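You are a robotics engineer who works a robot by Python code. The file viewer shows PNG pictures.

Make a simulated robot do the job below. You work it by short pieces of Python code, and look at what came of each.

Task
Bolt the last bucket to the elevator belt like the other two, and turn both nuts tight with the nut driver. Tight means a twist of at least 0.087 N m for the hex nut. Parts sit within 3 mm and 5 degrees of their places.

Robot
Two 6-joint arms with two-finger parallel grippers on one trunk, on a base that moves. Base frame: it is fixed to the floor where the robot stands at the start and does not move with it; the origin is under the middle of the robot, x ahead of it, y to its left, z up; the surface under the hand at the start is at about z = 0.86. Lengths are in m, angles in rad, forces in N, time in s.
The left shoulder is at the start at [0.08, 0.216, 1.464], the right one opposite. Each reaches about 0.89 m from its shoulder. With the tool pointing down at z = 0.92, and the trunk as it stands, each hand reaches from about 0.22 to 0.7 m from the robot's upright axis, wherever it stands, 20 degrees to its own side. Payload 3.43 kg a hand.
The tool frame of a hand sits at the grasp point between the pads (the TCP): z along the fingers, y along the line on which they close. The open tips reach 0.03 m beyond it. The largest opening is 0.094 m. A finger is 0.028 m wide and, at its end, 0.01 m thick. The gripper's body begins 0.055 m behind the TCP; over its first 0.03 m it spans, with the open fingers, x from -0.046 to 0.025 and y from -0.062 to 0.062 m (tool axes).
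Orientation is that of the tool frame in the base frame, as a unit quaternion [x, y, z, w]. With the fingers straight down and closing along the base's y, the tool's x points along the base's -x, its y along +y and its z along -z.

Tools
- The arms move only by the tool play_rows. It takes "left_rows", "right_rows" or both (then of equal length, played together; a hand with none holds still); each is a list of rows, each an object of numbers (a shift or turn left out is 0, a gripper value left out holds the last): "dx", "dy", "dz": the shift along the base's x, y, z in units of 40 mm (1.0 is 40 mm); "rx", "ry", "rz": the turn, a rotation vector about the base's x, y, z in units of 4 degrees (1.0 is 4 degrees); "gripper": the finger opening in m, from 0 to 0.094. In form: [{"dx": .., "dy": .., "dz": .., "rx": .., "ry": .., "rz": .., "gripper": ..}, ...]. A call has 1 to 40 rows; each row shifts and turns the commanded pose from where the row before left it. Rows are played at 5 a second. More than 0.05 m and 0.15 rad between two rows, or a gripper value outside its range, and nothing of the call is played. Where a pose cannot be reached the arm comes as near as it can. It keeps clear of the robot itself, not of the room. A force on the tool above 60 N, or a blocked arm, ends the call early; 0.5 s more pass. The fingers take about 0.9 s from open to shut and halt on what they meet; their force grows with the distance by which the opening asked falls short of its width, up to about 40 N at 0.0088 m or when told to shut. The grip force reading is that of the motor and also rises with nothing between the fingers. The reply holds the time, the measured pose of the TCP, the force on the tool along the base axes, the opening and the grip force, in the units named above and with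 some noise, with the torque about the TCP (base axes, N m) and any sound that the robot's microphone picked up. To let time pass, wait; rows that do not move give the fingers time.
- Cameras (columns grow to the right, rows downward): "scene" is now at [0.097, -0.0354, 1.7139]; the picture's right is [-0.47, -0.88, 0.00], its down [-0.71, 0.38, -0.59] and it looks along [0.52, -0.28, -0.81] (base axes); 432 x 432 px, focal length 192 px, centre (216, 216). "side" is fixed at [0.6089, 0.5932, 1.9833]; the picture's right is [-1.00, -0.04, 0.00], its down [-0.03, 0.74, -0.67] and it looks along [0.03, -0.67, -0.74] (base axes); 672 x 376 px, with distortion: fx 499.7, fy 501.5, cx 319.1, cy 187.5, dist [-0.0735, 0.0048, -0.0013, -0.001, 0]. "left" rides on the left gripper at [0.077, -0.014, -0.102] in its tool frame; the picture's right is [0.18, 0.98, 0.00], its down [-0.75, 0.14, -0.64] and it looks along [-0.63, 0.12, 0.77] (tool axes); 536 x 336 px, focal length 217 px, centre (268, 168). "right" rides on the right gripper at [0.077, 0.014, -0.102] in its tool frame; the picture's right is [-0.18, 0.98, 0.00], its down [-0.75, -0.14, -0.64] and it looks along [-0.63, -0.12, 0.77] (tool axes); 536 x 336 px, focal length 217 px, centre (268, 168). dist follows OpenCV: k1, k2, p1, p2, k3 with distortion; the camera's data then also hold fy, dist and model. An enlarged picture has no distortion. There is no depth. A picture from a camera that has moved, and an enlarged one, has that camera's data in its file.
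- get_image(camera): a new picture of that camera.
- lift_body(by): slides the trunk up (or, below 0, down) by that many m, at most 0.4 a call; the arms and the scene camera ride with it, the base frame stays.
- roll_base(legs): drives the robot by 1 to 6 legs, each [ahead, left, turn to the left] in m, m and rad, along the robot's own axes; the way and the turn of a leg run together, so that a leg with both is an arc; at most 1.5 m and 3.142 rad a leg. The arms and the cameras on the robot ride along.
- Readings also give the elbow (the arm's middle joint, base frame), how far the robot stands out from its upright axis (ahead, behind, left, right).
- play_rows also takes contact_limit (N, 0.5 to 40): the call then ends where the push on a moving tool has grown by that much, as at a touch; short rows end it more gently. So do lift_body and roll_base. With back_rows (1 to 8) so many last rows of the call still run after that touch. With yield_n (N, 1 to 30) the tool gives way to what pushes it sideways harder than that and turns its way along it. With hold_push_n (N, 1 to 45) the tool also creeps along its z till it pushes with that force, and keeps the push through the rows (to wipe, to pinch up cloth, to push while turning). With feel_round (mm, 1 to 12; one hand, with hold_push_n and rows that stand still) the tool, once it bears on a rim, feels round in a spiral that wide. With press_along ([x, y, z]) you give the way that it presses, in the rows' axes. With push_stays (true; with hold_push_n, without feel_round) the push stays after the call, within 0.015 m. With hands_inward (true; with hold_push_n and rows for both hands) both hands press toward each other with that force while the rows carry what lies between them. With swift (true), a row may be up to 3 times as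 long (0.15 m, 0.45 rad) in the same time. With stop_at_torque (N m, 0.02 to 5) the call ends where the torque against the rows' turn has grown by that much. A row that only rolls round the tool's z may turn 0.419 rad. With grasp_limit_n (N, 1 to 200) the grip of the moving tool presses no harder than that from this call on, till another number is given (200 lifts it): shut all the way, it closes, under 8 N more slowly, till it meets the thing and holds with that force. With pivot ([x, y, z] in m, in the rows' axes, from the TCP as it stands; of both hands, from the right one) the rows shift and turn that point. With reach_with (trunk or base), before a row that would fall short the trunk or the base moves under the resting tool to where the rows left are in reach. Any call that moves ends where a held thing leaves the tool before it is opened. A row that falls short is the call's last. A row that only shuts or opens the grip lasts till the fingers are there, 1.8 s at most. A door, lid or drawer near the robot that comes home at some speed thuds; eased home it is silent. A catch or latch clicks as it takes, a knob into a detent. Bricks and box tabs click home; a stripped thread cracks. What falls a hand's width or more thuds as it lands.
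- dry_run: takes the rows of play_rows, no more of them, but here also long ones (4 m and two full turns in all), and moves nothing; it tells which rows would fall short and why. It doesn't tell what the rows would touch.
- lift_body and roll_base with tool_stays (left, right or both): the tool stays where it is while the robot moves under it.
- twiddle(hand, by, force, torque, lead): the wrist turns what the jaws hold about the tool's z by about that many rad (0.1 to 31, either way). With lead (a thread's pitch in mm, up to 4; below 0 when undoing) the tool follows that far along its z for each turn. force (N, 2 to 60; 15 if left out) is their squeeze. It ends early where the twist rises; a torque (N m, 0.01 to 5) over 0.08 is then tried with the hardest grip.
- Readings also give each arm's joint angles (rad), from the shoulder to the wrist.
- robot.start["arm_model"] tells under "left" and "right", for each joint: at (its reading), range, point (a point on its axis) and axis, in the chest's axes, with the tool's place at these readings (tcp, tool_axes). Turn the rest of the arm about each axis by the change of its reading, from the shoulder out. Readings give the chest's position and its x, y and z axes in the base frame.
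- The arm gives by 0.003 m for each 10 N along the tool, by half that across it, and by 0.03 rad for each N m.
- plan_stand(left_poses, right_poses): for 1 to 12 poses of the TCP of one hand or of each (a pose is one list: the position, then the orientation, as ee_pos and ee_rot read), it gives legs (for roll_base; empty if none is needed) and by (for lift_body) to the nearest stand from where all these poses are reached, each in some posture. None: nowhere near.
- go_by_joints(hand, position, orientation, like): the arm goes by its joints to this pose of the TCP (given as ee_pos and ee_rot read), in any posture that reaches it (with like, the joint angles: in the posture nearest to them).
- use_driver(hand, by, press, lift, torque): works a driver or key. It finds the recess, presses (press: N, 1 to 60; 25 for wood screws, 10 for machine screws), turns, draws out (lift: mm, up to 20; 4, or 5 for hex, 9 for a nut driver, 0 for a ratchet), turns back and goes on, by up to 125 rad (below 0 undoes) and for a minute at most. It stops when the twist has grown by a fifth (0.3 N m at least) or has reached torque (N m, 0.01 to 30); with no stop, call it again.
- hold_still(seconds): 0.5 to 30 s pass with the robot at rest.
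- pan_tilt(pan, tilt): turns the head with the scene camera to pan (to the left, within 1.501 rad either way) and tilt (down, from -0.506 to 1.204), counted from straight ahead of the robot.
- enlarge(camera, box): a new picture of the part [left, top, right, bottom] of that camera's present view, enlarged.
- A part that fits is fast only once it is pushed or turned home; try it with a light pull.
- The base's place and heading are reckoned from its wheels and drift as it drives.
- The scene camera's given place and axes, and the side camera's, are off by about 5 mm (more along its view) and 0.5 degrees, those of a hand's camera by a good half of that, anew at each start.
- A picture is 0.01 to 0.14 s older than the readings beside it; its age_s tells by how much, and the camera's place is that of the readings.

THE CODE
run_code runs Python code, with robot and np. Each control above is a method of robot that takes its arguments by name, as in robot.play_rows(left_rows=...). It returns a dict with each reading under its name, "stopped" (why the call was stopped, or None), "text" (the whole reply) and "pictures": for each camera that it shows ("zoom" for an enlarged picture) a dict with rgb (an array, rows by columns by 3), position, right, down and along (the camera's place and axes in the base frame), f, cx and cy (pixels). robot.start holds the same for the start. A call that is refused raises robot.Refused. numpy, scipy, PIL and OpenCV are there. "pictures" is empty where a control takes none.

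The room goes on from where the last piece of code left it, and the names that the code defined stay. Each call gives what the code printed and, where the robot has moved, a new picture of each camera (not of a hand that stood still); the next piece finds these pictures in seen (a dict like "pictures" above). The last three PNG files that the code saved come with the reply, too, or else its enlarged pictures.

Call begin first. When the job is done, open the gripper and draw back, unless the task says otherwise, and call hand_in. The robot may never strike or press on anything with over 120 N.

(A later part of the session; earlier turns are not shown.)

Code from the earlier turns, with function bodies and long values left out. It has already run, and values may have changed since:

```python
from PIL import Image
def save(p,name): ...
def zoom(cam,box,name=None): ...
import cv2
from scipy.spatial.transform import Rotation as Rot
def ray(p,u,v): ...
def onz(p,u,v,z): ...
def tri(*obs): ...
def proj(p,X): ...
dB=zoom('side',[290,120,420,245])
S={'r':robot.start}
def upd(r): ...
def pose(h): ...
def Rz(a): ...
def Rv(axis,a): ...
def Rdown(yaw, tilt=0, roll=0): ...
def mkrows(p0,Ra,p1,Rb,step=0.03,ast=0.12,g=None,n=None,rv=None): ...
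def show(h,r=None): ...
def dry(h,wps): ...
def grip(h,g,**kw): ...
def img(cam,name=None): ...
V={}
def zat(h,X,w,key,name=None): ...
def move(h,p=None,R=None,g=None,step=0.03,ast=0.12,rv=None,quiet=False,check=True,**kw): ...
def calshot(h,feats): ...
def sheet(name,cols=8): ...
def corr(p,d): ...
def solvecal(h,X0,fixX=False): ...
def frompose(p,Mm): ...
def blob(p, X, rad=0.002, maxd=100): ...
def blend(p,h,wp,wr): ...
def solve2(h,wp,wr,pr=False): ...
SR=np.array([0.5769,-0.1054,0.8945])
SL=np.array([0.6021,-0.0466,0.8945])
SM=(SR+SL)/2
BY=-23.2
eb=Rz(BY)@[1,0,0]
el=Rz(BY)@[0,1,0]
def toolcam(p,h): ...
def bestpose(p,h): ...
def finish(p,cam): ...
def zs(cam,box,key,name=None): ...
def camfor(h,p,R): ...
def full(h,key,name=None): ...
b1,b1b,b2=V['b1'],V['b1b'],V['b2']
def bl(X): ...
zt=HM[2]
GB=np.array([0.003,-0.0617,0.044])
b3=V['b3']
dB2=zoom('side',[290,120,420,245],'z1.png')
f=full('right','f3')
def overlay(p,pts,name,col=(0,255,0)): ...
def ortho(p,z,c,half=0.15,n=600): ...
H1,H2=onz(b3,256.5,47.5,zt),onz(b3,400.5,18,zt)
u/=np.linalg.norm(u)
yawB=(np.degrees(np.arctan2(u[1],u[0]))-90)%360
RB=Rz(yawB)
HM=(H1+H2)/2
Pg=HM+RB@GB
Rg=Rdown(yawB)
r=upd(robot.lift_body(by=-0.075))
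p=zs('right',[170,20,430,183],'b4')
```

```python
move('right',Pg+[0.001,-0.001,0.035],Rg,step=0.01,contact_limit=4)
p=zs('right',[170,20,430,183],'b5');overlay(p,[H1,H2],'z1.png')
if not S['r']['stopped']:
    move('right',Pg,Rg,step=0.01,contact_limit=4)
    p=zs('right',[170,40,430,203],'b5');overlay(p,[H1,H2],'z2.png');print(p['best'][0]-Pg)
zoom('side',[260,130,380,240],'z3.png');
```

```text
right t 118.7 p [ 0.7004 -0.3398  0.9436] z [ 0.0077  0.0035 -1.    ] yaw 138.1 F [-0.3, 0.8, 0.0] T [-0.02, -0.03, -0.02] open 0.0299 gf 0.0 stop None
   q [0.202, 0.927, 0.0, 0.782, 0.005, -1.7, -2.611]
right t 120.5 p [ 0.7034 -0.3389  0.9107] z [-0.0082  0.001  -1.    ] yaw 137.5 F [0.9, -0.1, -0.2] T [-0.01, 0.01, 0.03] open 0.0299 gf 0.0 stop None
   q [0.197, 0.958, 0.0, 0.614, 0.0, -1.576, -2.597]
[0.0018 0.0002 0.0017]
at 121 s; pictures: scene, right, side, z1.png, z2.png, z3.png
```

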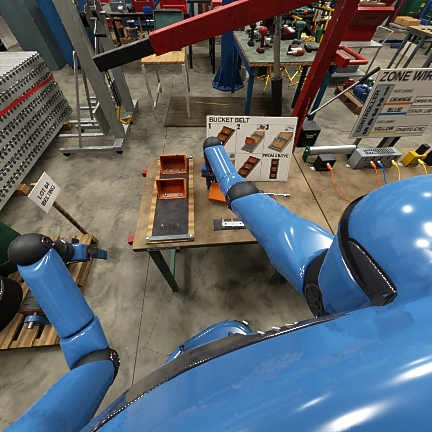

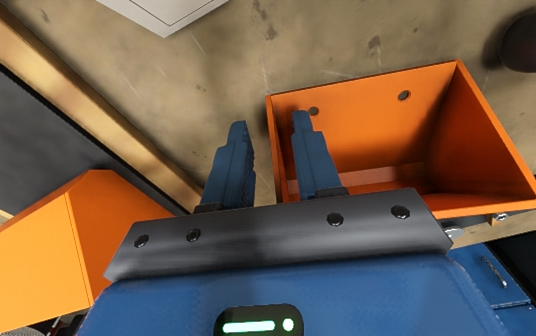

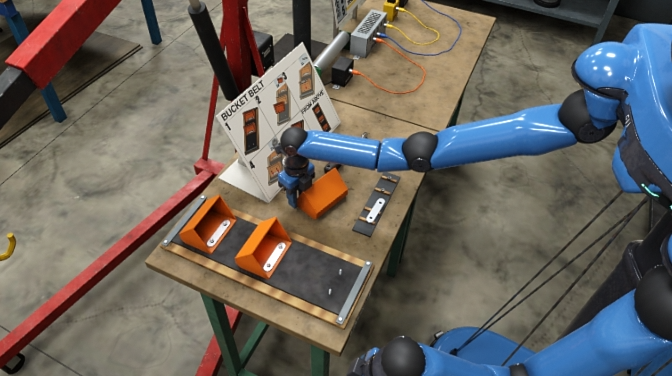

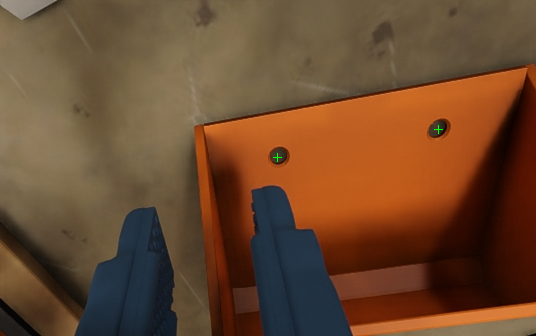

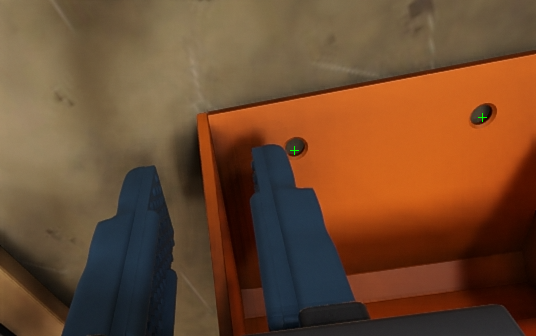

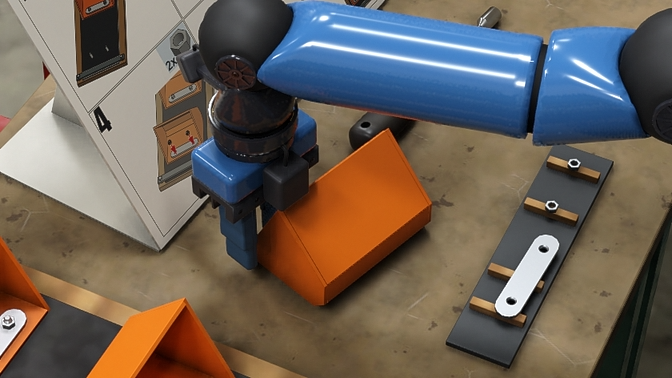

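```python
grip('right',0.012);grip('right',0.0)
upd(robot.hold_still(seconds=0.5));show('right');F0=np.array(S['r']['right_mean force'])
p=zs('right',[240,55,460,193],'b6','z1.png')
def rel(h,d=(0,0,0),rv=(0,0,0),n=None,g=None,step=0.02,still=0,quiet=False,**kw):
    rows=mkrows(np.zeros(3),np.eye(3),np.array(d,float),None,step=step,g=g,n=n,rv=np.radians(np.array(rv,float)))+[{'dx':0.0}]*still
    r=upd(robot.play_rows(**{h+'_rows':rows},**kw))
    if not quiet or r['stopped']: show(h)
    return r
rel('right',[0,0,0.03],step=0.008)
upd(robot.hold_still(seconds=1));show('right');print(np.array(S['r']['right_mean force'])-F0)
p=zs('right',[240,55,460,193],'b7','z2.png')
zoom('side',[260,130,380,240],'z3.png');
```

```text
right t 121.3 p [ 0.7029 -0.3387  0.9107] z [ 0.003  -0.0033 -1.    ] yaw 137.5 F [0.0, 0.1, 0.4] T [0.0, 0.02, 0.02] open 0.0119 gf 0.1 stop None
   q [0.195, 0.942, 0.0, 0.644, -0.003, -1.583, -2.595]
right t 122.8 p [ 0.7032 -0.3386  0.9112] z [-0.0037  0.0015 -1.    ] yaw 137.4 F [-0.5, 0.2, 0.4] T [0.0, -0.09, 0.03] open 0.0074 gf 39.6 stop None
   q [0.197, 0.949, 0.0, 0.63, 0.0, -1.583, -2.597]
right t 123.3 p [ 0.7031 -0.3385  0.9111] z [-0.0037  0.0015 -1.    ] yaw 137.4 F [-0.5, 0.0, 0.0] T [0.05, -0.11, 0.0] open 0.0074 gf 39.9 stop None
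   q [0.195, 0.949, 0.0, 0.63, 0.0, -1.583, -2.597]
right t 124.5 p [ 0.7011 -0.34    0.9406] z [-0.0037  0.0015 -1.    ] yaw 137.4 F [-0.7, -0.2, -0.6] T [0.06, -0.14, -0.02] open 0.0074 gf 40.4 stop None
   q [0.197, 0.946, 0.0, 0.733, 0.0, -1.682, -2.597]
right t 125.5 p [ 0.7011 -0.34    0.9404] z [-0.0037  0.0015 -1.    ] yaw 137.4 F [0.0, -0.8, -1.8] T [0.04, -0.11, 0.05] open 0.0074 gf 39.7 stop None
   q [0.197, 0.946, 0.0, 0.733, 0.0, -1.682, -2.597]
[ 0.41  0.01 -0.82]
at 125 s; pictures: scene, right, side, z1.png, z2.png, z3.png
```

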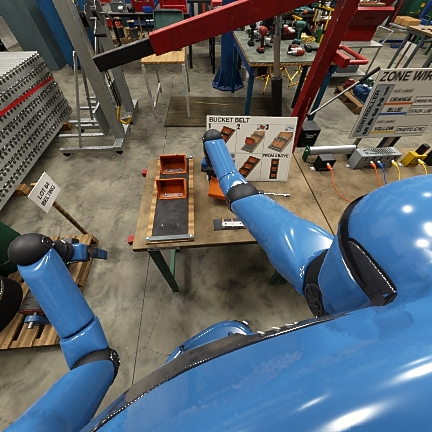

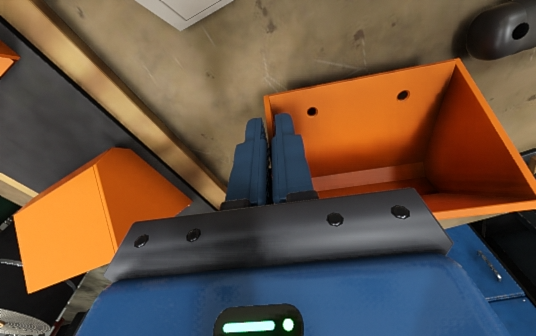

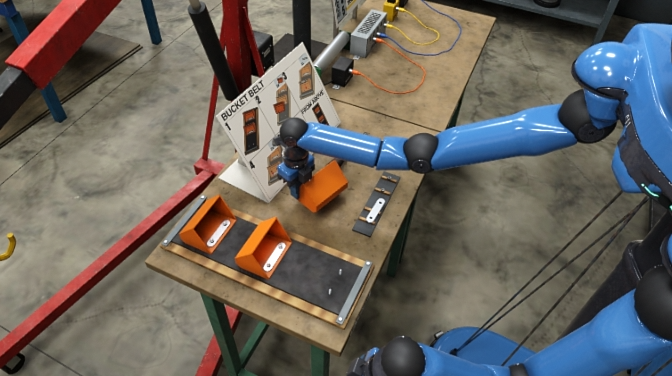

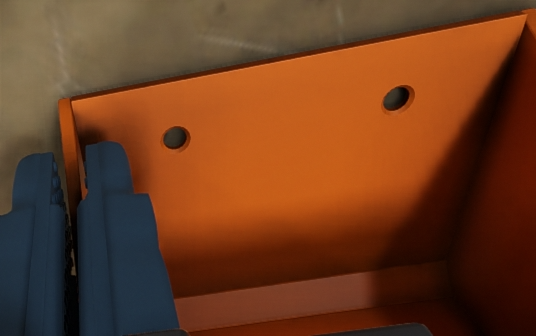

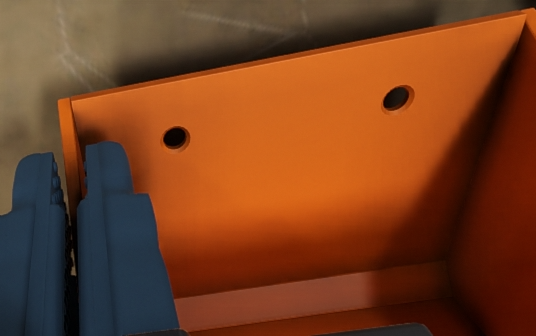

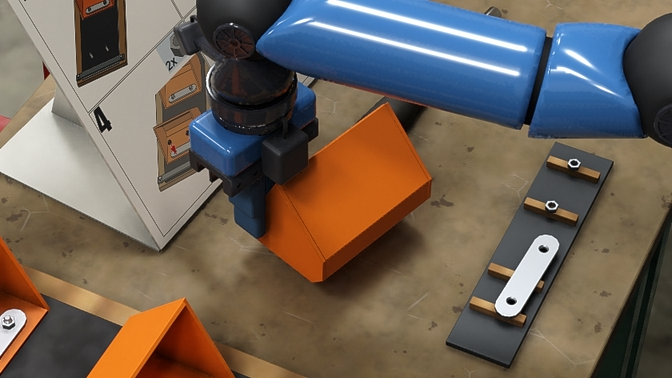

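```python
r=upd(robot.lift_body(by=0.11));show('right');print(r['chest position'])
Pp=np.array([SM[0],SM[1],0.878])+Rz(BY)@GB
dry('right',[([0.60,-0.27,1.04],Rdown(125)),([0.585,-0.19,1.03],Rdown(50)),(Pp+[0,0,0.09],Rdown(BY)),(Pp,Rdown(BY))]);
move('right',[0.60,-0.27,1.04],Rdown(125),step=0.02)
move('right',[0.585,-0.19,1.03],Rdown(50),step=0.02,ast=0.08)
move('right',Pp+[0,0,0.09],Rdown(BY),step=0.02,ast=0.08)
upd(robot.hold_still(seconds=0.7));show('right')
p=zs('right',[240,55,460,193],'b8','z1.png')
```

```text
right t 127.4 p [ 0.7021 -0.3397  1.0517] z [-0.0019  0.0007 -1.    ] yaw 137.4 F [0.5, -0.2, -0.2] T [0.0, -0.07, 0.01] open 0.0074 gf 40.7 stop None
   q [0.197, 0.942, 0.0, 0.744, 0.0, -1.688, -2.597]
[0.0011, -0.0001, 1.4405]
every row is in reach
right t 129.4 p [ 0.6002 -0.2711  1.0399] z [-0.0009 -0.0018 -1.    ] yaw 125.4 F [-0.2, -0.6, -1.3] T [-0.02, -0.07, 0.0] open 0.0074 gf 40.1 stop None
   q [0.105, 0.541, 0.0, 1.454, -0.003, -1.995, -2.292]
right t 133.2 p [ 0.5842 -0.187   1.0303] z [-0.0017  0.0036 -1.    ] yaw 49.8 F [0.2, -0.1, -1.6] T [-0.1, -0.04, 0.0] open 0.0074 gf 39.6 stop None
   q [-0.054, 0.485, 0.0, 1.515, 0.0, -2.002, -0.813]
right t 136.7 p [ 0.5684 -0.1355  1.0128] z [-0.0071 -0.0047 -1.    ] yaw -22.7 F [0.1, 0.3, -1.4] T [-0.08, 0.07, 0.0] open 0.0074 gf 40.2 stop None
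   q [-0.164, 0.443, 0.0, 1.524, -0.003, -1.974, 0.56]
right t 137.4 p [ 0.5686 -0.1358  1.0128] z [-0.0071 -0.0047 -1.    ] yaw -22.7 F [0.6, -0.8, -1.6] T [-0.07, 0.08, -0.01] open 0.0074 gf 39.7 stop None
   q [-0.164, 0.445, 0.0, 1.522, -0.003, -1.976, 0.559]
at 137 s; pictures: scene, right, left, side, z1.png
```

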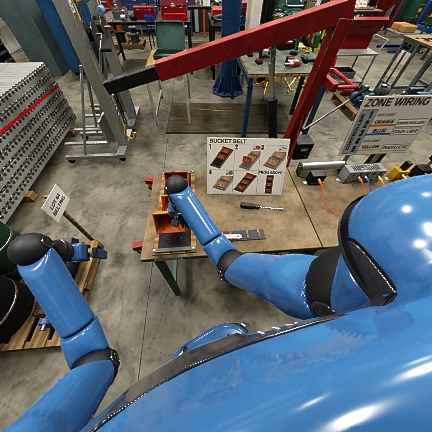

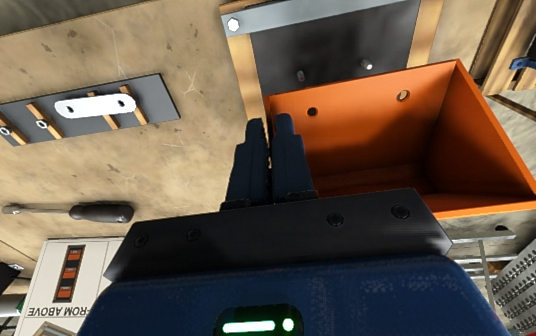

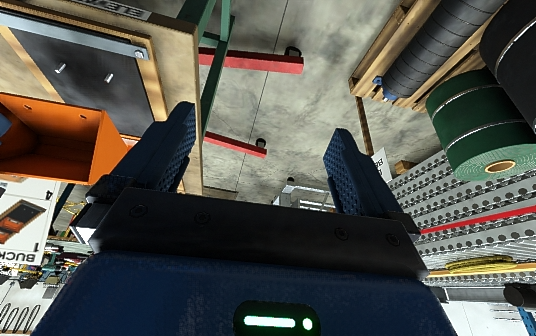

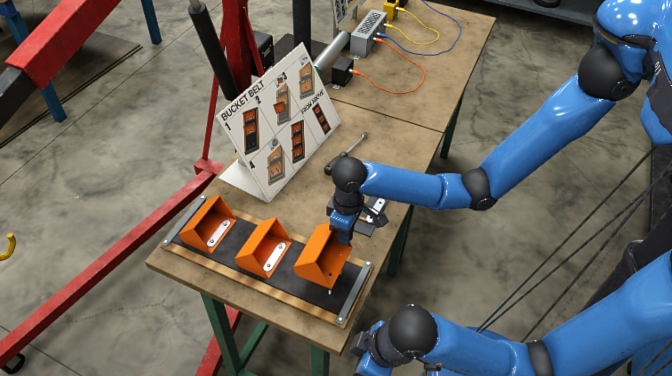

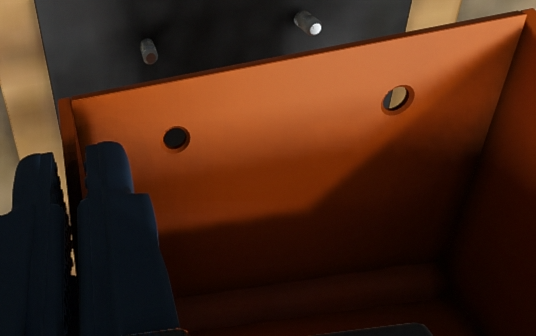

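```python
move('left',[0.49,0.08,1.0],Rdown(-45,40))
move('left',[0.50,0.015,0.95],Rdown(-48,45))
rel('right',[0,0,-0.055],step=0.012)
upd(robot.hold_still(seconds=0.7));show('right')
pr=zs('right',[280,55,440,155],'r1','z1.png')
pl=zat('left',SM+[0,0,0.005],150,'l1','z2.png')
```

```text
left t 139.0 p [0.4864 0.0788 0.9995] z [ 0.4614 -0.4548 -0.7618] yaw -45.1 F [-0.1, -0.5, 0.4] T [0.01, 0.01, 0.01] open 0.094 gf 0.1 stop None
   q [-0.138, -0.086, 0.0, 2.023, 0.405, -1.36, -0.618]
left t 140.2 p [0.5018 0.0156 0.9509] z [ 0.4701 -0.5245 -0.7098] yaw -48.2 F [-0.4, 0.7, 1.1] T [-0.01, -0.01, 0.05] open 0.094 gf 0.1 stop None
   q [-0.279, -0.051, 0.0, 1.796, 0.436, -1.089, -0.635]
right t 141.6 p [ 0.5676 -0.1352  0.9578] z [-0.0028 -0.0035 -1.    ] yaw -23.1 F [-0.1, 0.7, -1.8] T [-0.06, 0.08, -0.01] open 0.0074 gf 39.8 stop None
   q [-0.164, 0.408, 0.0, 1.405, -0.003, -1.817, 0.567]
right t 142.3 p [ 0.5674 -0.1352  0.958 ] z [-0.0032 -0.0055 -1.    ] yaw -23.2 F [0.5, -0.4, -0.7] T [-0.03, 0.08, -0.04] open 0.0074 gf 39.8 stop None
   q [-0.164, 0.408, 0.0, 1.405, -0.003, -1.819, 0.567]
at 142 s; pictures: scene, right, left, side, z1.png, z2.png
```

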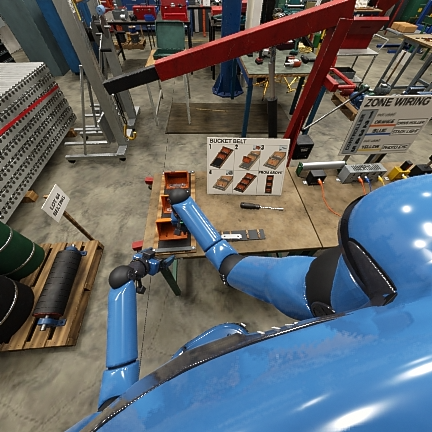

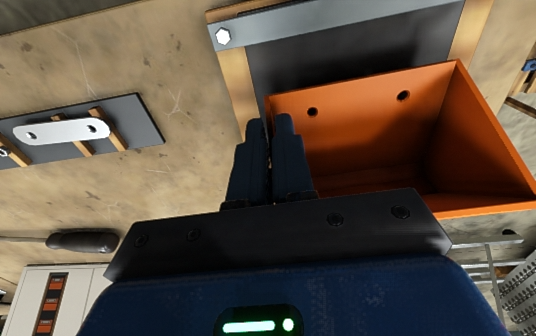

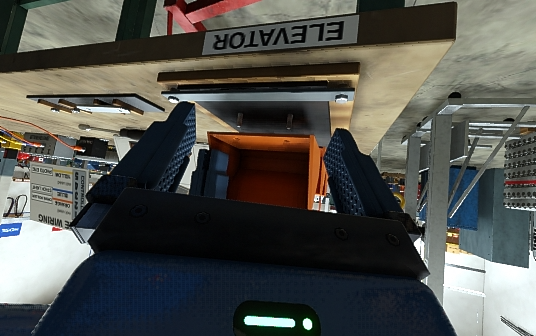

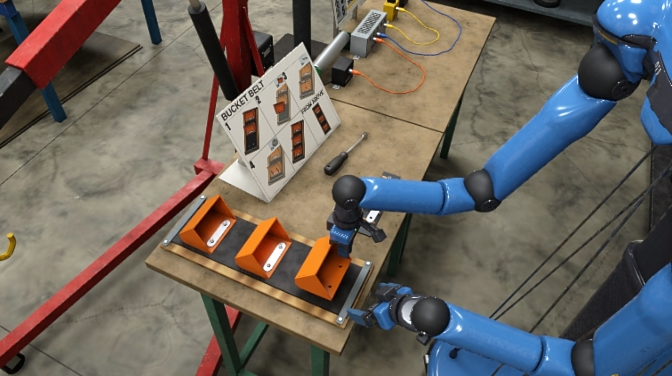

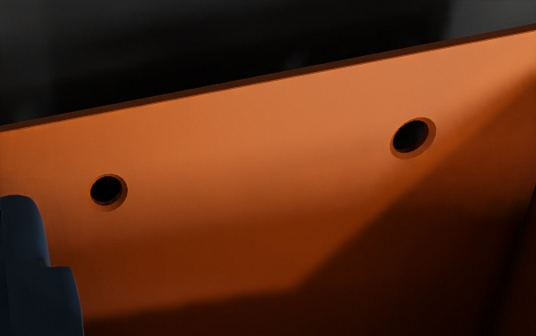

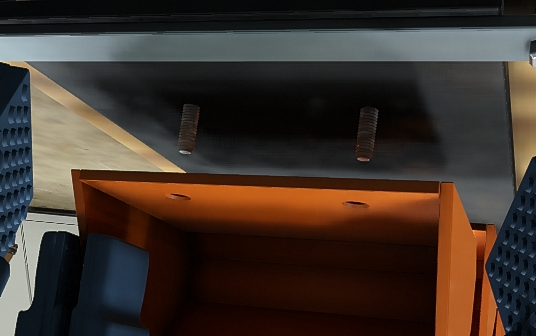

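```python
def bc(X): return np.array([(X-SM)@eb,(X-SM)@el,X[2]])*1000
h1,e1=tri((pr,109,192),(pl,178,197));h2,e2=tri((pr,413.5,138),(pl,355,204.5))
print(bc(h1),e1,bc(h2),e2,np.linalg.norm(h1-h2))
print('stud proj',proj(pl,SR),proj(pl,SL))
print('stud base',bc(onz(pl,190,106,0.874)),bc(onz(pl,369,110,0.874)))
for z in(0.872,0.874,0.876):print(z,proj(pl,[SR[0],SR[1],z]),proj(pl,[SL[0],SL[1],z]))
P,R=pr['best'];print(R.T@(h1-P),R.T@(h2-P))
print('right only',bc(onz(pr,109,192,P[2]-0.0458)),bc(onz(pr,413.5,138,P[2]-0.0458)))
```

```text
[  0.7088 -32.3437 910.7578] [0.2, 0.2] [  0.2391  31.2475 910.029 ] [0.1, 0.1] 0.06359709990577267
stud proj [185.1796 151.6448] [363.1521 158.1402]
stud base [ 10.1518 -38.0687 874.    ] [ 11.1893  29.1057 874.    ]
0.872 [194.3435  90.0999] [371.4364  91.7023]
0.874 [193.5351  95.529 ] [370.7061  97.5595]
0.876 [192.7255 100.9662] [369.9746 103.4261]
[0.0024 0.0309 0.0472] [0.0027 0.0945 0.0475]
right only [  0.0329 -32.3953 912.3175] [ -0.8259  30.1359 912.3175]
at 142 s; pictures: none, as the robot has not moved
```

```python
rel('right',[0,0.0004,-0.010],step=0.004,contact_limit=4)
upd(robot.hold_still(seconds=0.7));show('right')
pr=zs('right',[280,55,440,155],'r1','z1.png')
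pl=zs('left',[210,95,320,164],'l1','z2.png')
```

```text
right t 143.2 p [ 0.5689 -0.1342  0.9478] z [-0.0032 -0.0055 -1.    ] yaw -23.2 F [-0.3, 0.0, -1.1] T [-0.04, 0.08, -0.01] open 0.0074 gf 40.1 stop None
   q [-0.166, 0.408, 0.0, 1.375, -0.003, -1.789, 0.567]
right t 143.9 p [ 0.5687 -0.1342  0.9479] z [-0.0032 -0.0055 -1.    ] yaw -23.2 F [-0.1, -0.3, -0.9] T [-0.06, 0.09, -0.02] open 0.0074 gf 40.1 stop None
   q [-0.166, 0.408, 0.0, 1.375, -0.003, -1.789, 0.567]
at 144 s; pictures: scene, right, side, z1.png, z2.png
```

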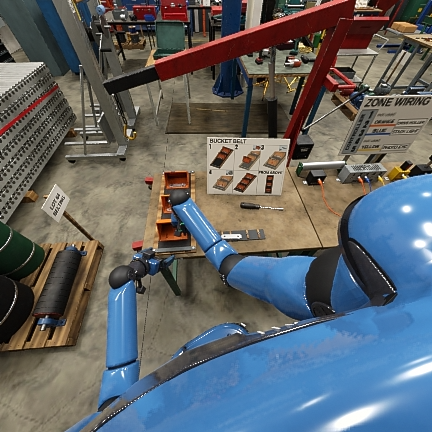

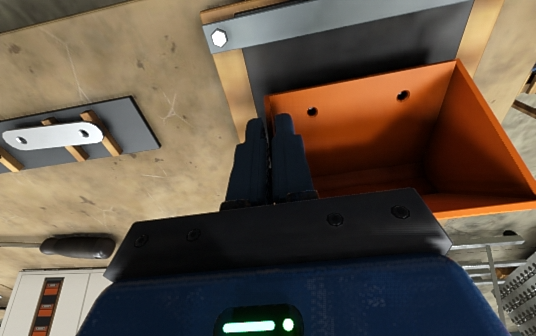

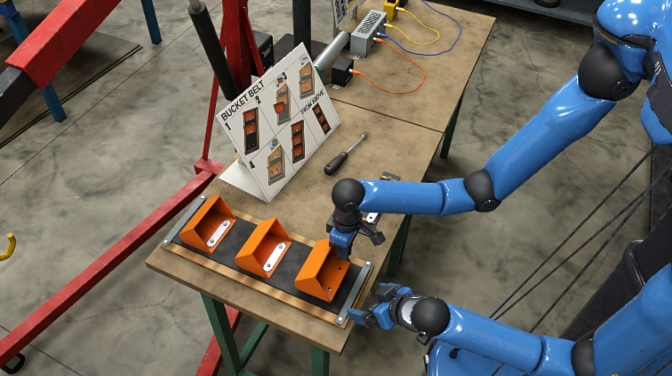

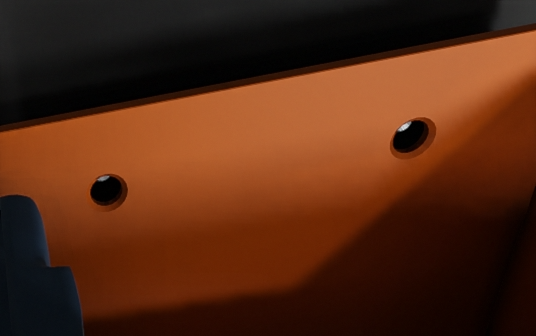

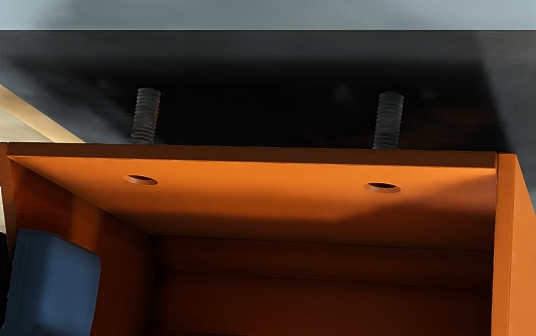

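```python
h1,e1=tri((pr,109,192),(pl,140,180));h2,e2=tri((pr,413.5,138),(pl,382.5,188))
print(bc(h1),e1,bc(h2),e2)
print('stud proj R cam',proj(pr,SR),proj(pr,SL),'L cam',proj(pl,SR),proj(pl,SL))
off=SM-(h1+h2)/2;off[2]=0;print(off)
if np.linalg.norm(off)<0.002:
    rel('right',off*0.8+[0,0,-0.002],n=2,contact_limit=4,still=2)
    rel('right',[0,0,-0.008],step=0.002,contact_limit=5,still=2)
pr=zs('right',[280,55,440,155],'r1','z1.png')
pl=zs('left',[210,95,320,164],'l1','z2.png')
```

```text
[  1.0889 -31.4121 901.3851] [0.2, 0.2] [  0.8336  32.3098 900.5568] [0.1, 0.1]
stud proj R cam [101.045  174.1922] [400.1241 123.9548] L cam [140.5549 153.0262] [383.0818 161.8736]
[-0.0011 -0.      0.    ]
right t 144.9 p [ 0.5685 -0.133   0.9447] z [-0.0032 -0.0055 -1.    ] yaw -23.2 F [0.2, 0.0, -1.6] T [-0.04, 0.07, 0.02] open 0.0074 gf 40.2 stop None
   q [-0.166, 0.407, 0.0, 1.37, -0.003, -1.78, 0.569]
right t 146.3 p [ 0.5674 -0.1348  0.9386] z [-0.0047 -0.0031 -1.    ] yaw -23.2 F [0.0, 0.9, -1.5] T [-0.08, 0.06, 0.02] open 0.0074 gf 39.8 stop None
   q [-0.166, 0.403, 0.0, 1.351, -0.003, -1.759, 0.569]
at 146 s; pictures: scene, right, side, z1.png, z2.png
```

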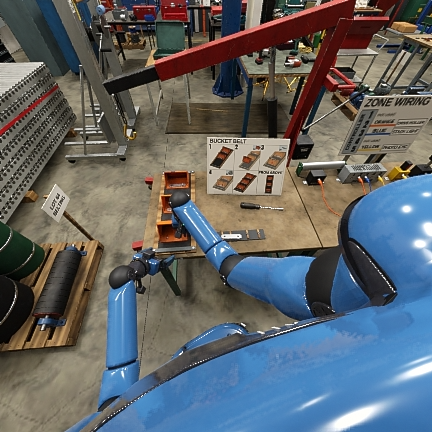

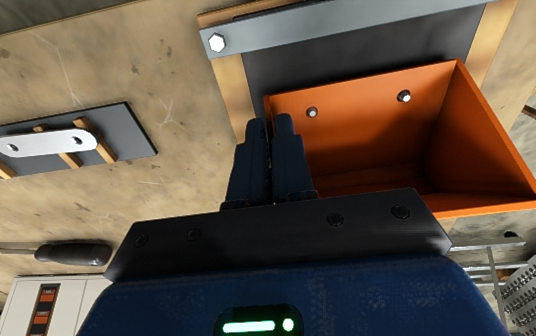

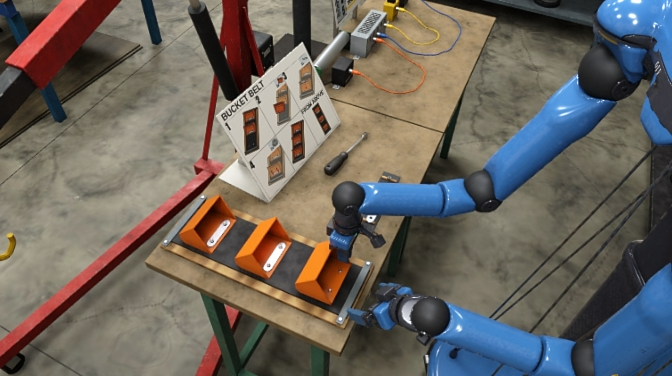

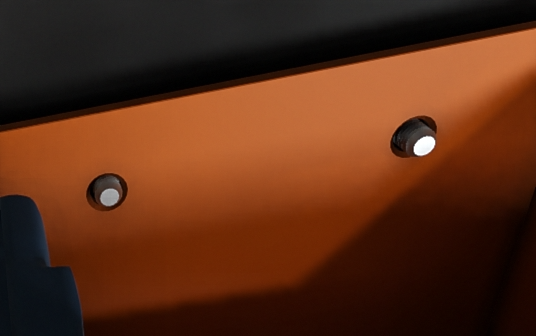

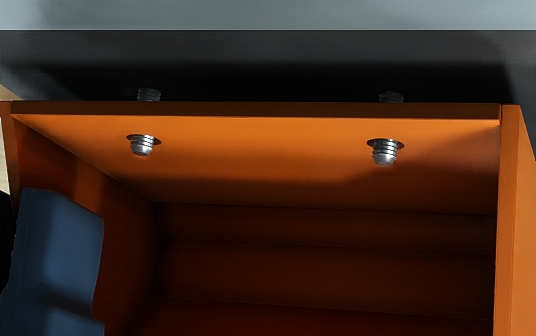

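```python
rel('right',[0,0,-0.014],step=0.0015,contact_limit=4)
upd(robot.hold_still(seconds=0.7));show('right');print(S['r']['right_mean force'])
pr=zs('right',[280,55,440,155],'r1','z1.png')
pl=zs('left',[210,95,320,164],'l1','z2.png')
```

```text
right t 148.5 p [ 0.5672 -0.1347  0.9299] z [ 0.002  -0.0004 -1.    ] yaw -23.1 F [0.1, 1.2, -1.2] T [-0.01, 0.02, 0.04] open 0.0074 gf 40.2 stop stopped in row 9 (right hand): the force on the tool changed by as much as was asked; the commanded pose now lies on the row's line, as far along as the tool got
   q [-0.164, 0.396, 0.0, 1.333, -0.002, -1.73, 0.565]
right t 149.2 p [ 0.5672 -0.1347  0.93  ] z [-0.0004 -0.002  -1.    ] yaw -23.2 F [-0.5, -0.3, -1.4] T [0.0, 0.03, 0.01] open 0.0074 gf 39.7 stop None
   q [-0.164, 0.396, 0.0, 1.333, -0.003, -1.73, 0.567]
[-0.62, 0.57, -0.72]
at 149 s; pictures: scene, right, side, z1.png, z2.png
```

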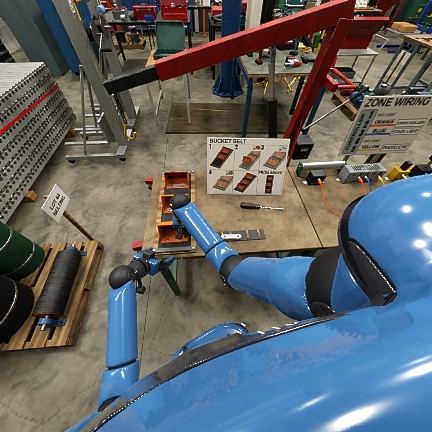

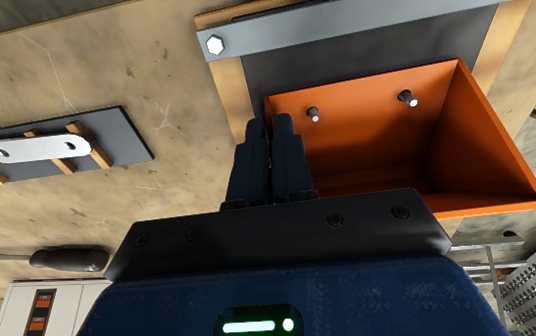

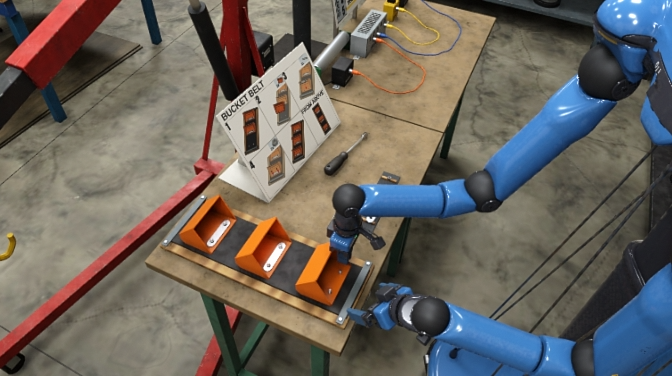

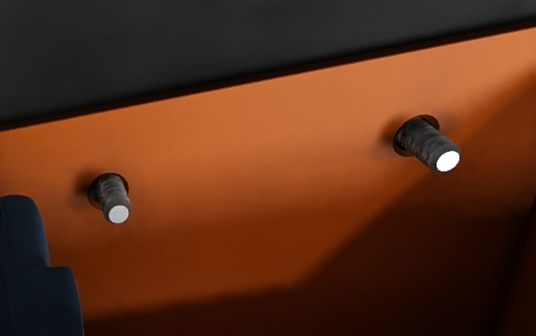

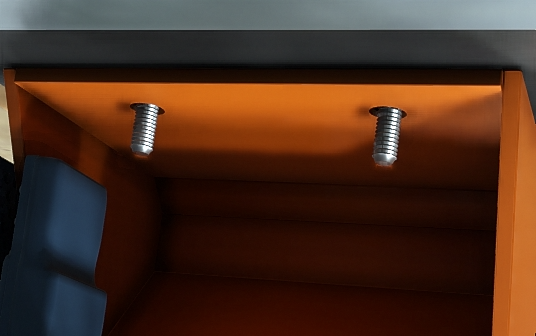

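```python
grip('right',0.024)
rel('right',[0,0,0.02],step=0.005)
rel('right',[-0.004,0.002,0.07],step=0.015)
upd(robot.hold_still(seconds=0.7));show('right')
pr=zat('right',SM+[0.01,0,0.01],200,'r1','z1.png')
pl=zs('left',[210,95,320,164],'l1','z2.png')
```

```text
right t 150.0 p [ 0.5676 -0.1346  0.9297] z [-0.0004 -0.002  -1.    ] yaw -23.2 F [-0.2, -0.3, 0.1] T [-0.01, 0.02, -0.01] open 0.0234 gf 0.1 stop None
   q [-0.164, 0.398, 0.0, 1.332, -0.003, -1.73, 0.567]
right t 151.2 p [ 0.5677 -0.1354  0.9493] z [-0.0004 -0.002  -1.    ] yaw -23.2 F [0.4, -0.4, 1.0] T [-0.02, 0.03, 0.02] open 0.0234 gf 0.1 stop None
   q [-0.166, 0.401, 0.0, 1.391, -0.003, -1.792, 0.567]
right t 152.7 p [ 0.5615 -0.1333  1.02  ] z [-0.0004 -0.002  -1.    ] yaw -23.2 F [-0.8, -0.2, -0.6] T [-0.02, -0.01, 0.02] open 0.0234 gf 0.0 stop None
   q [-0.171, 0.431, 0.0, 1.567, -0.003, -1.998, 0.572]
right t 153.4 p [ 0.5616 -0.1333  1.0198] z [-0.0004 -0.002  -1.    ] yaw -23.2 F [-0.7, 0.1, -0.8] T [0.0, 0.03, 0.01] open 0.0234 gf 0.0 stop None
   q [-0.171, 0.431, 0.0, 1.567, -0.003, -1.998, 0.572]
at 153 s; pictures: scene, right, side, z1.png, z2.png
```

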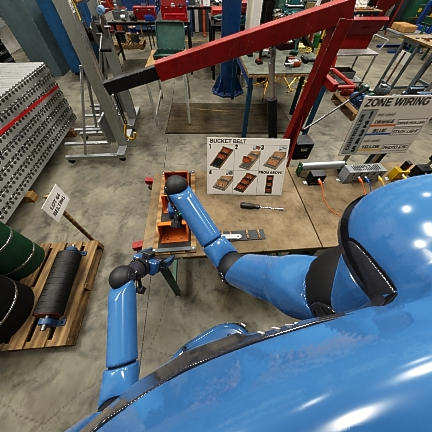

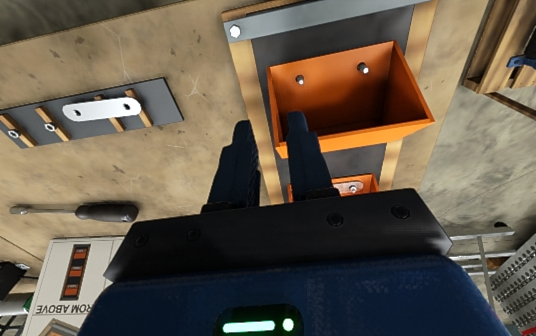

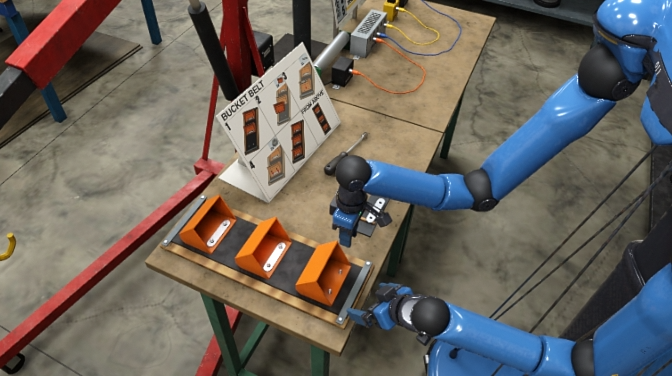

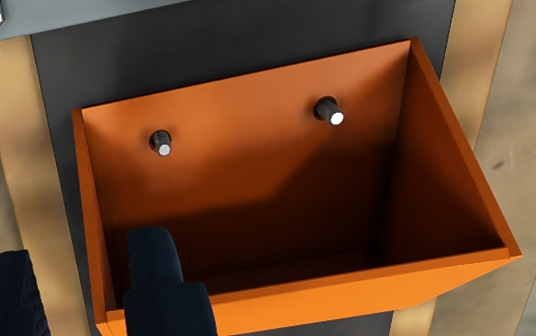

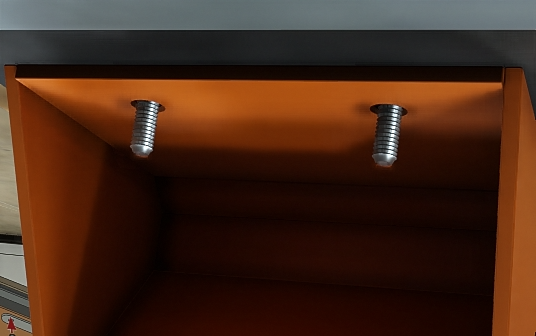

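```python
f=full('right','f4');z=zs('right',[190,100,370,213],'f5')
tc=z['tc']
def planeimg(p,tc,x0,ys,zs_):
    Y,Z=np.meshgrid(ys,zs_);X=np.stack([np.full_like(Y,x0),Y,Z],-1)
    uv=proj(tc,X).astype(np.float32)-0.5
    return cv2.remap(np.ascontiguousarray(p['rgb']).astype(np.uint8),uv[...,0],uv[...,1],cv2.INTER_LINEAR)
ys=np.arange(-0.06,0.06,0.0002);zz=np.arange(-0.07,0.04,0.0002)
im=planeimg(z,tc,0.012,ys,zz);im=(255*(im/255.)**0.5).astype(np.uint8)
for i in range(0,600,50): im[:,i:i+1][::4]=255
for i in range(0,550,50): im[i:i+1,::4]=255
Image.fromarray(im).save('z1.png')
move('left',[0.49,0.02,1.02],Rdown(-55,50),quiet=True)
move('right',[0.55,-0.16,1.0],Rdown(-65),quiet=True)
upd(robot.hold_still(seconds=0.7))
pl=zat('left',pose('right')[0]+[0,0,0.03],230,'g1','z2.png')
```

```text
at 157 s; pictures: scene, right, left, side, z1.png, z2.png
```

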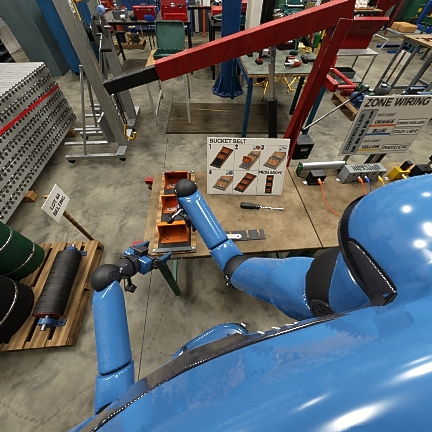

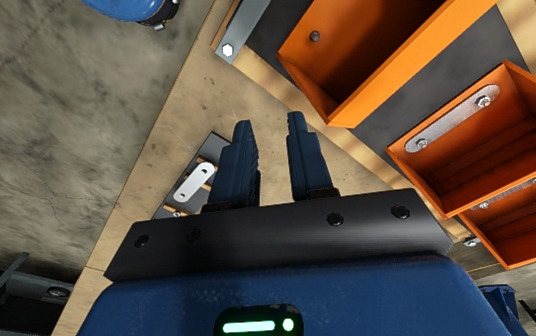

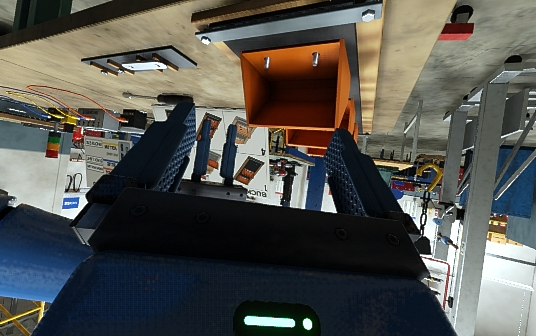

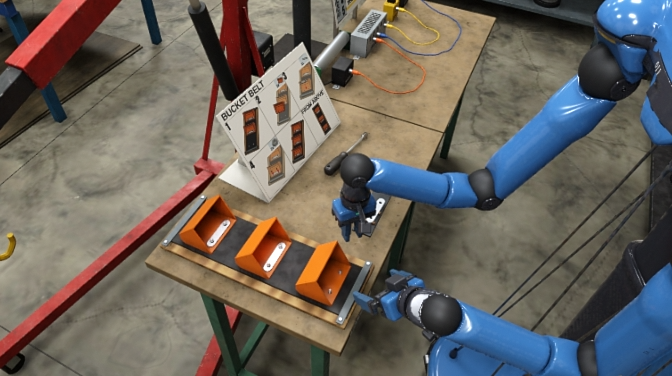

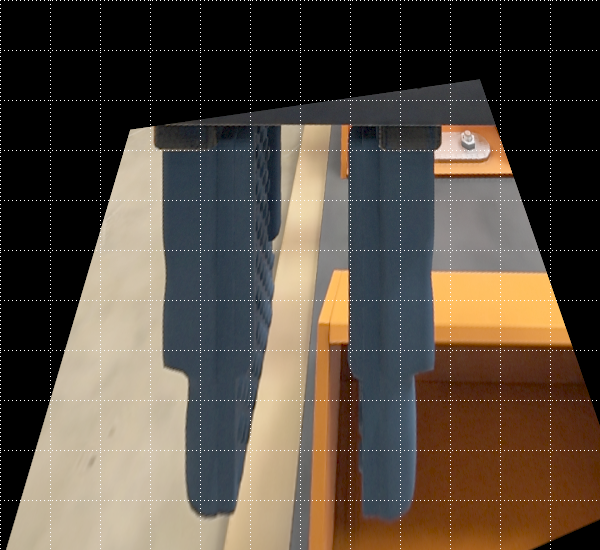

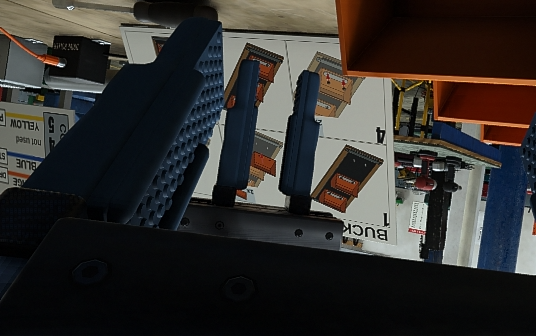

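```python
move('left',[0.48,0.06,1.0],Rdown(-48,45),quiet=True)
move('right',[0.50,-0.28,0.97],Rdown(-30,10),g=0.06,quiet=True)
move('right',[0.48,-0.33,0.95],Rdown(-27,5),quiet=True)
upd(robot.hold_still(seconds=0.7));show('right')
zat('right',[0.482,-0.325,0.874],170,'s1','z1.png')
move('right',[0.49,-0.315,0.95],Rdown(63,0),quiet=True)
upd(robot.hold_still(seconds=0.7));show('right')
zat('right',[0.482,-0.325,0.874],190,'s2','z2.png');
```

```text
right t 161.8 p [ 0.4801 -0.3285  0.9512] z [ 0.0809 -0.04   -0.9959] yaw -27.0 F [0.5, -0.1, 0.1] T [0.03, 0.01, 0.0] open 0.0594 gf 0.1 stop None
   q [0.267, 0.133, 0.0, 1.772, -0.017, -1.817, 0.197]
right t 165.8 p [ 0.491  -0.3133  0.9488] z [-0.0058 -0.0059 -1.    ] yaw 63.3 F [-0.7, 0.1, -0.2] T [-0.01, 0.0, -0.04] open 0.0594 gf 0.1 stop None
   q [0.232, 0.202, 0.0, 1.677, -0.007, -1.881, -1.339]
at 166 s; pictures: scene, right, left, side, z1.png, z2.png
```

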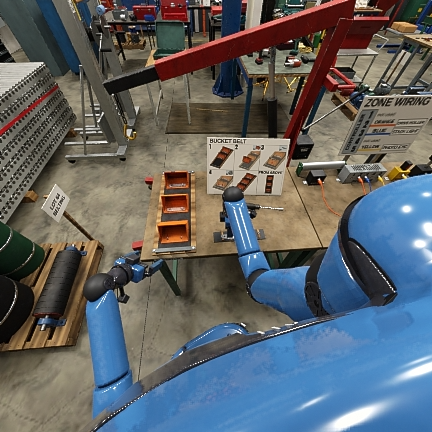

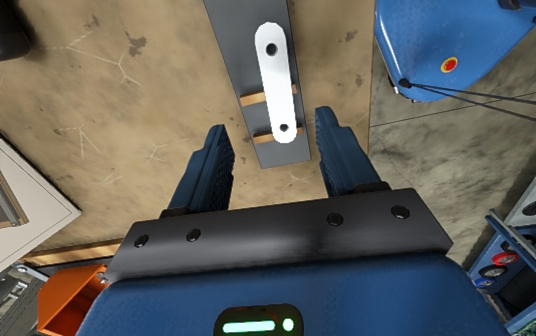

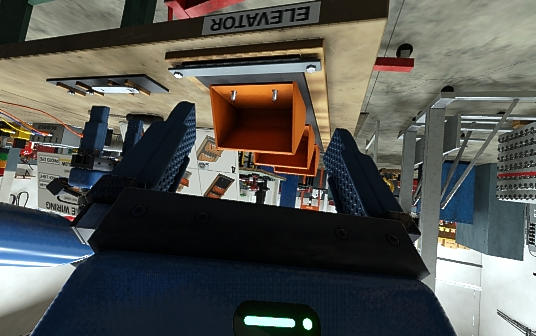

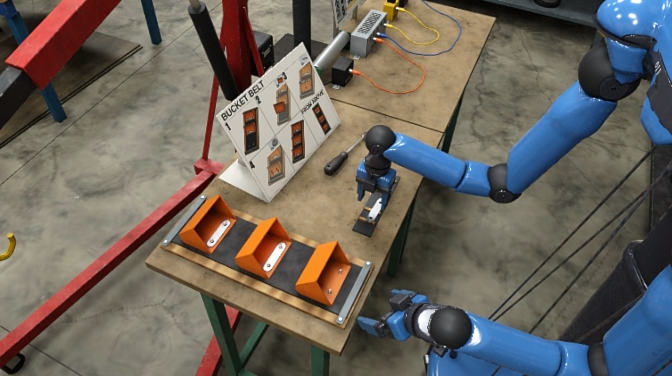

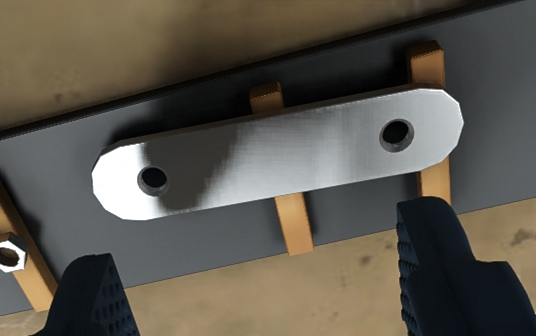

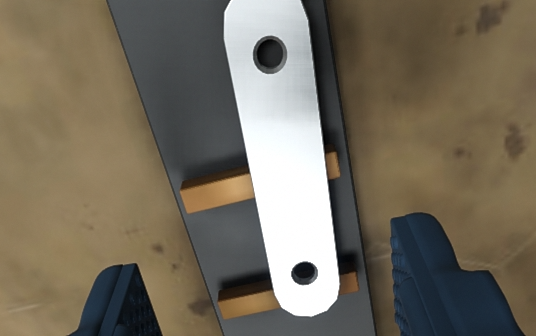

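```python
s1,s2=V['s1'],V['s2']
A,e=tri((s1,153,181),(s2,269.5,55));print(A,e)
B,e=tri((s1,396.5,135.5),(s2,304.5,273));print(B,e,np.linalg.norm(A-B))
u=B-A;yawS=np.degrees(np.arctan2(u[1],u[0]));CS=(A+B)/2;RS=Rz(yawS);print(yawS,CS)
def sl(X): return RS.T@(X-CS)*1000
for uv in[(233,90),(320,110),(268,270),(337,270),(310,316)]: print(uv,sl(onz(s2,*uv,CS[2])))
print('bar',[ (sl(x),e) for x,e in [tri((s1,289,255),(s2,187,213)),tri((s1,313,251),(s2,224,317))][:1]])
print('bar corner',sl(tri((s1,251,97),(s2,340,176))[0]),sl(tri((s1,412,58),(s2,357,290))[0]))
Image.fromarray(np.hstack([ortho(s1,CS[2],CS,0.06,500),ortho(s2,CS[2],CS,0.06,500)])).save('z1.png')
pl=zat('left',CS,70,'s3','z2.png')
```

```text
[ 0.4634 -0.3496  0.8793] [0.0, 0.0]
[ 0.4918 -0.2929  0.8793] [0.2, 0.2] 0.06340772174495549
63.422465374897236 [ 0.4776 -0.3213  0.8793]
(233, 90) [-25.3733 -10.8586   0.    ]
(320, 110) [-16.2405  10.9736   0.    ]
(268, 270) [ 28.3491 -11.145    0.    ]
(337, 270) [32.3848 10.3955  0.    ]
(310, 316) [47.9513 -0.3322  0.    ]
bar [(array([  1.6335, -29.0243,   4.2446]), [2.3, 2.3])]
bar corner [-0.5505 15.8102  3.0943] [37.2692 17.2064  2.6157]
at 166 s; pictures: z1.png, z2.png
```

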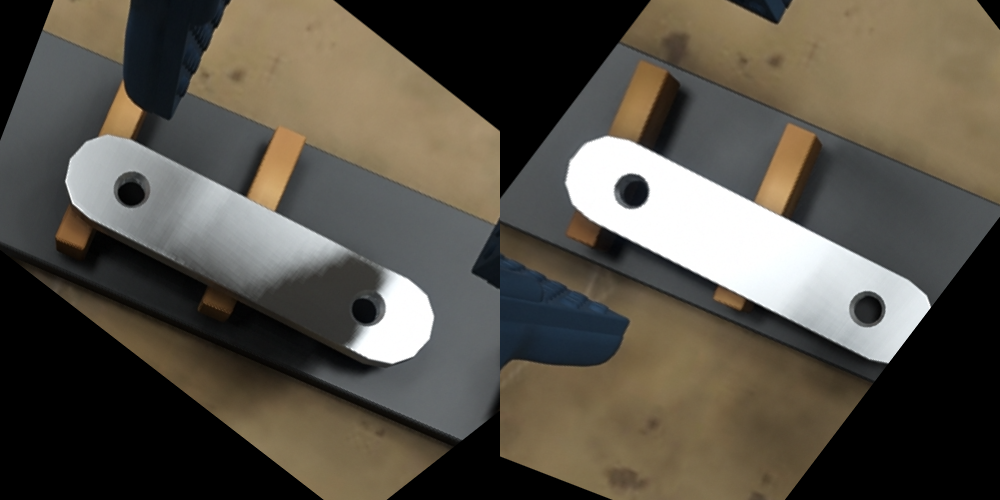

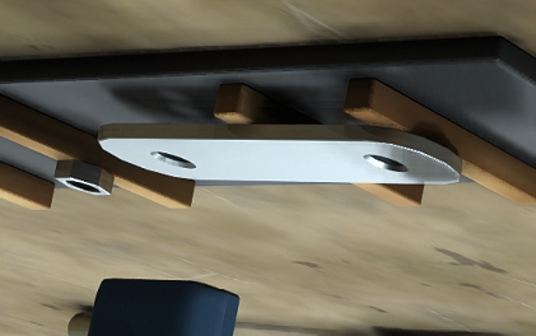

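```python
CMD={}
def settle(h,P,R,tol=0.0008,n=3,**kw):
    # small corrections from the averaged pose estimate
    for i in range(n):
        upd(robot.hold_still(seconds=0.5));p=full(h,'_');Pb,Rb=p['best']
        d=np.array(P)-Pb;rv=np.degrees(Rot.from_matrix(R@Rb.T).as_rotvec())
        if np.linalg.norm(d)<tol and np.linalg.norm(rv)<0.5: break
        if i==n-1: break
        rel(h,d*0.8,rv*0.7,n=2,quiet=True,**kw)
    print(h,'left over mm',d*1000,'deg',rv)
Gs=CS+RS@np.array([-0.021,0,-0.0015]);Rs=Rdown(yawS,0,-6);Ps=Gs-0.025*Rs[:,2]
move('right',Ps+[0,0,0.02],Rs,g=0.036,step=0.015)
settle('right',Ps+[0,0,0.02],Rs)
move('left',[0.44,-0.10,0.95],Rdown(-85,45),quiet=True)
upd(robot.hold_still(seconds=0.5))
p=zs('right',[200,60,350,154],'s4');overlay(p,[A,B],'z1.png')
pl=zat('left',Gs+[0,0,0.01],80,'s5','z2.png')
```

```text
right t 166.7 p [ 0.4658 -0.3406  0.9242] z [ 0.0992 -0.0468 -0.994 ] yaw 63.3 F [-0.3, -0.3, -1.5] T [0.0, 0.0, 0.01] open 0.0364 gf 0.0 stop None
   q [0.304, 0.08, 0.0, 1.749, -0.016, -1.719, -1.412]
right left over mm [-0.9663  0.4435 -0.0939] deg [-0.2095 -0.113   0.0523]
at 172 s; pictures: scene, right, left, side, z1.png, z2.png
```

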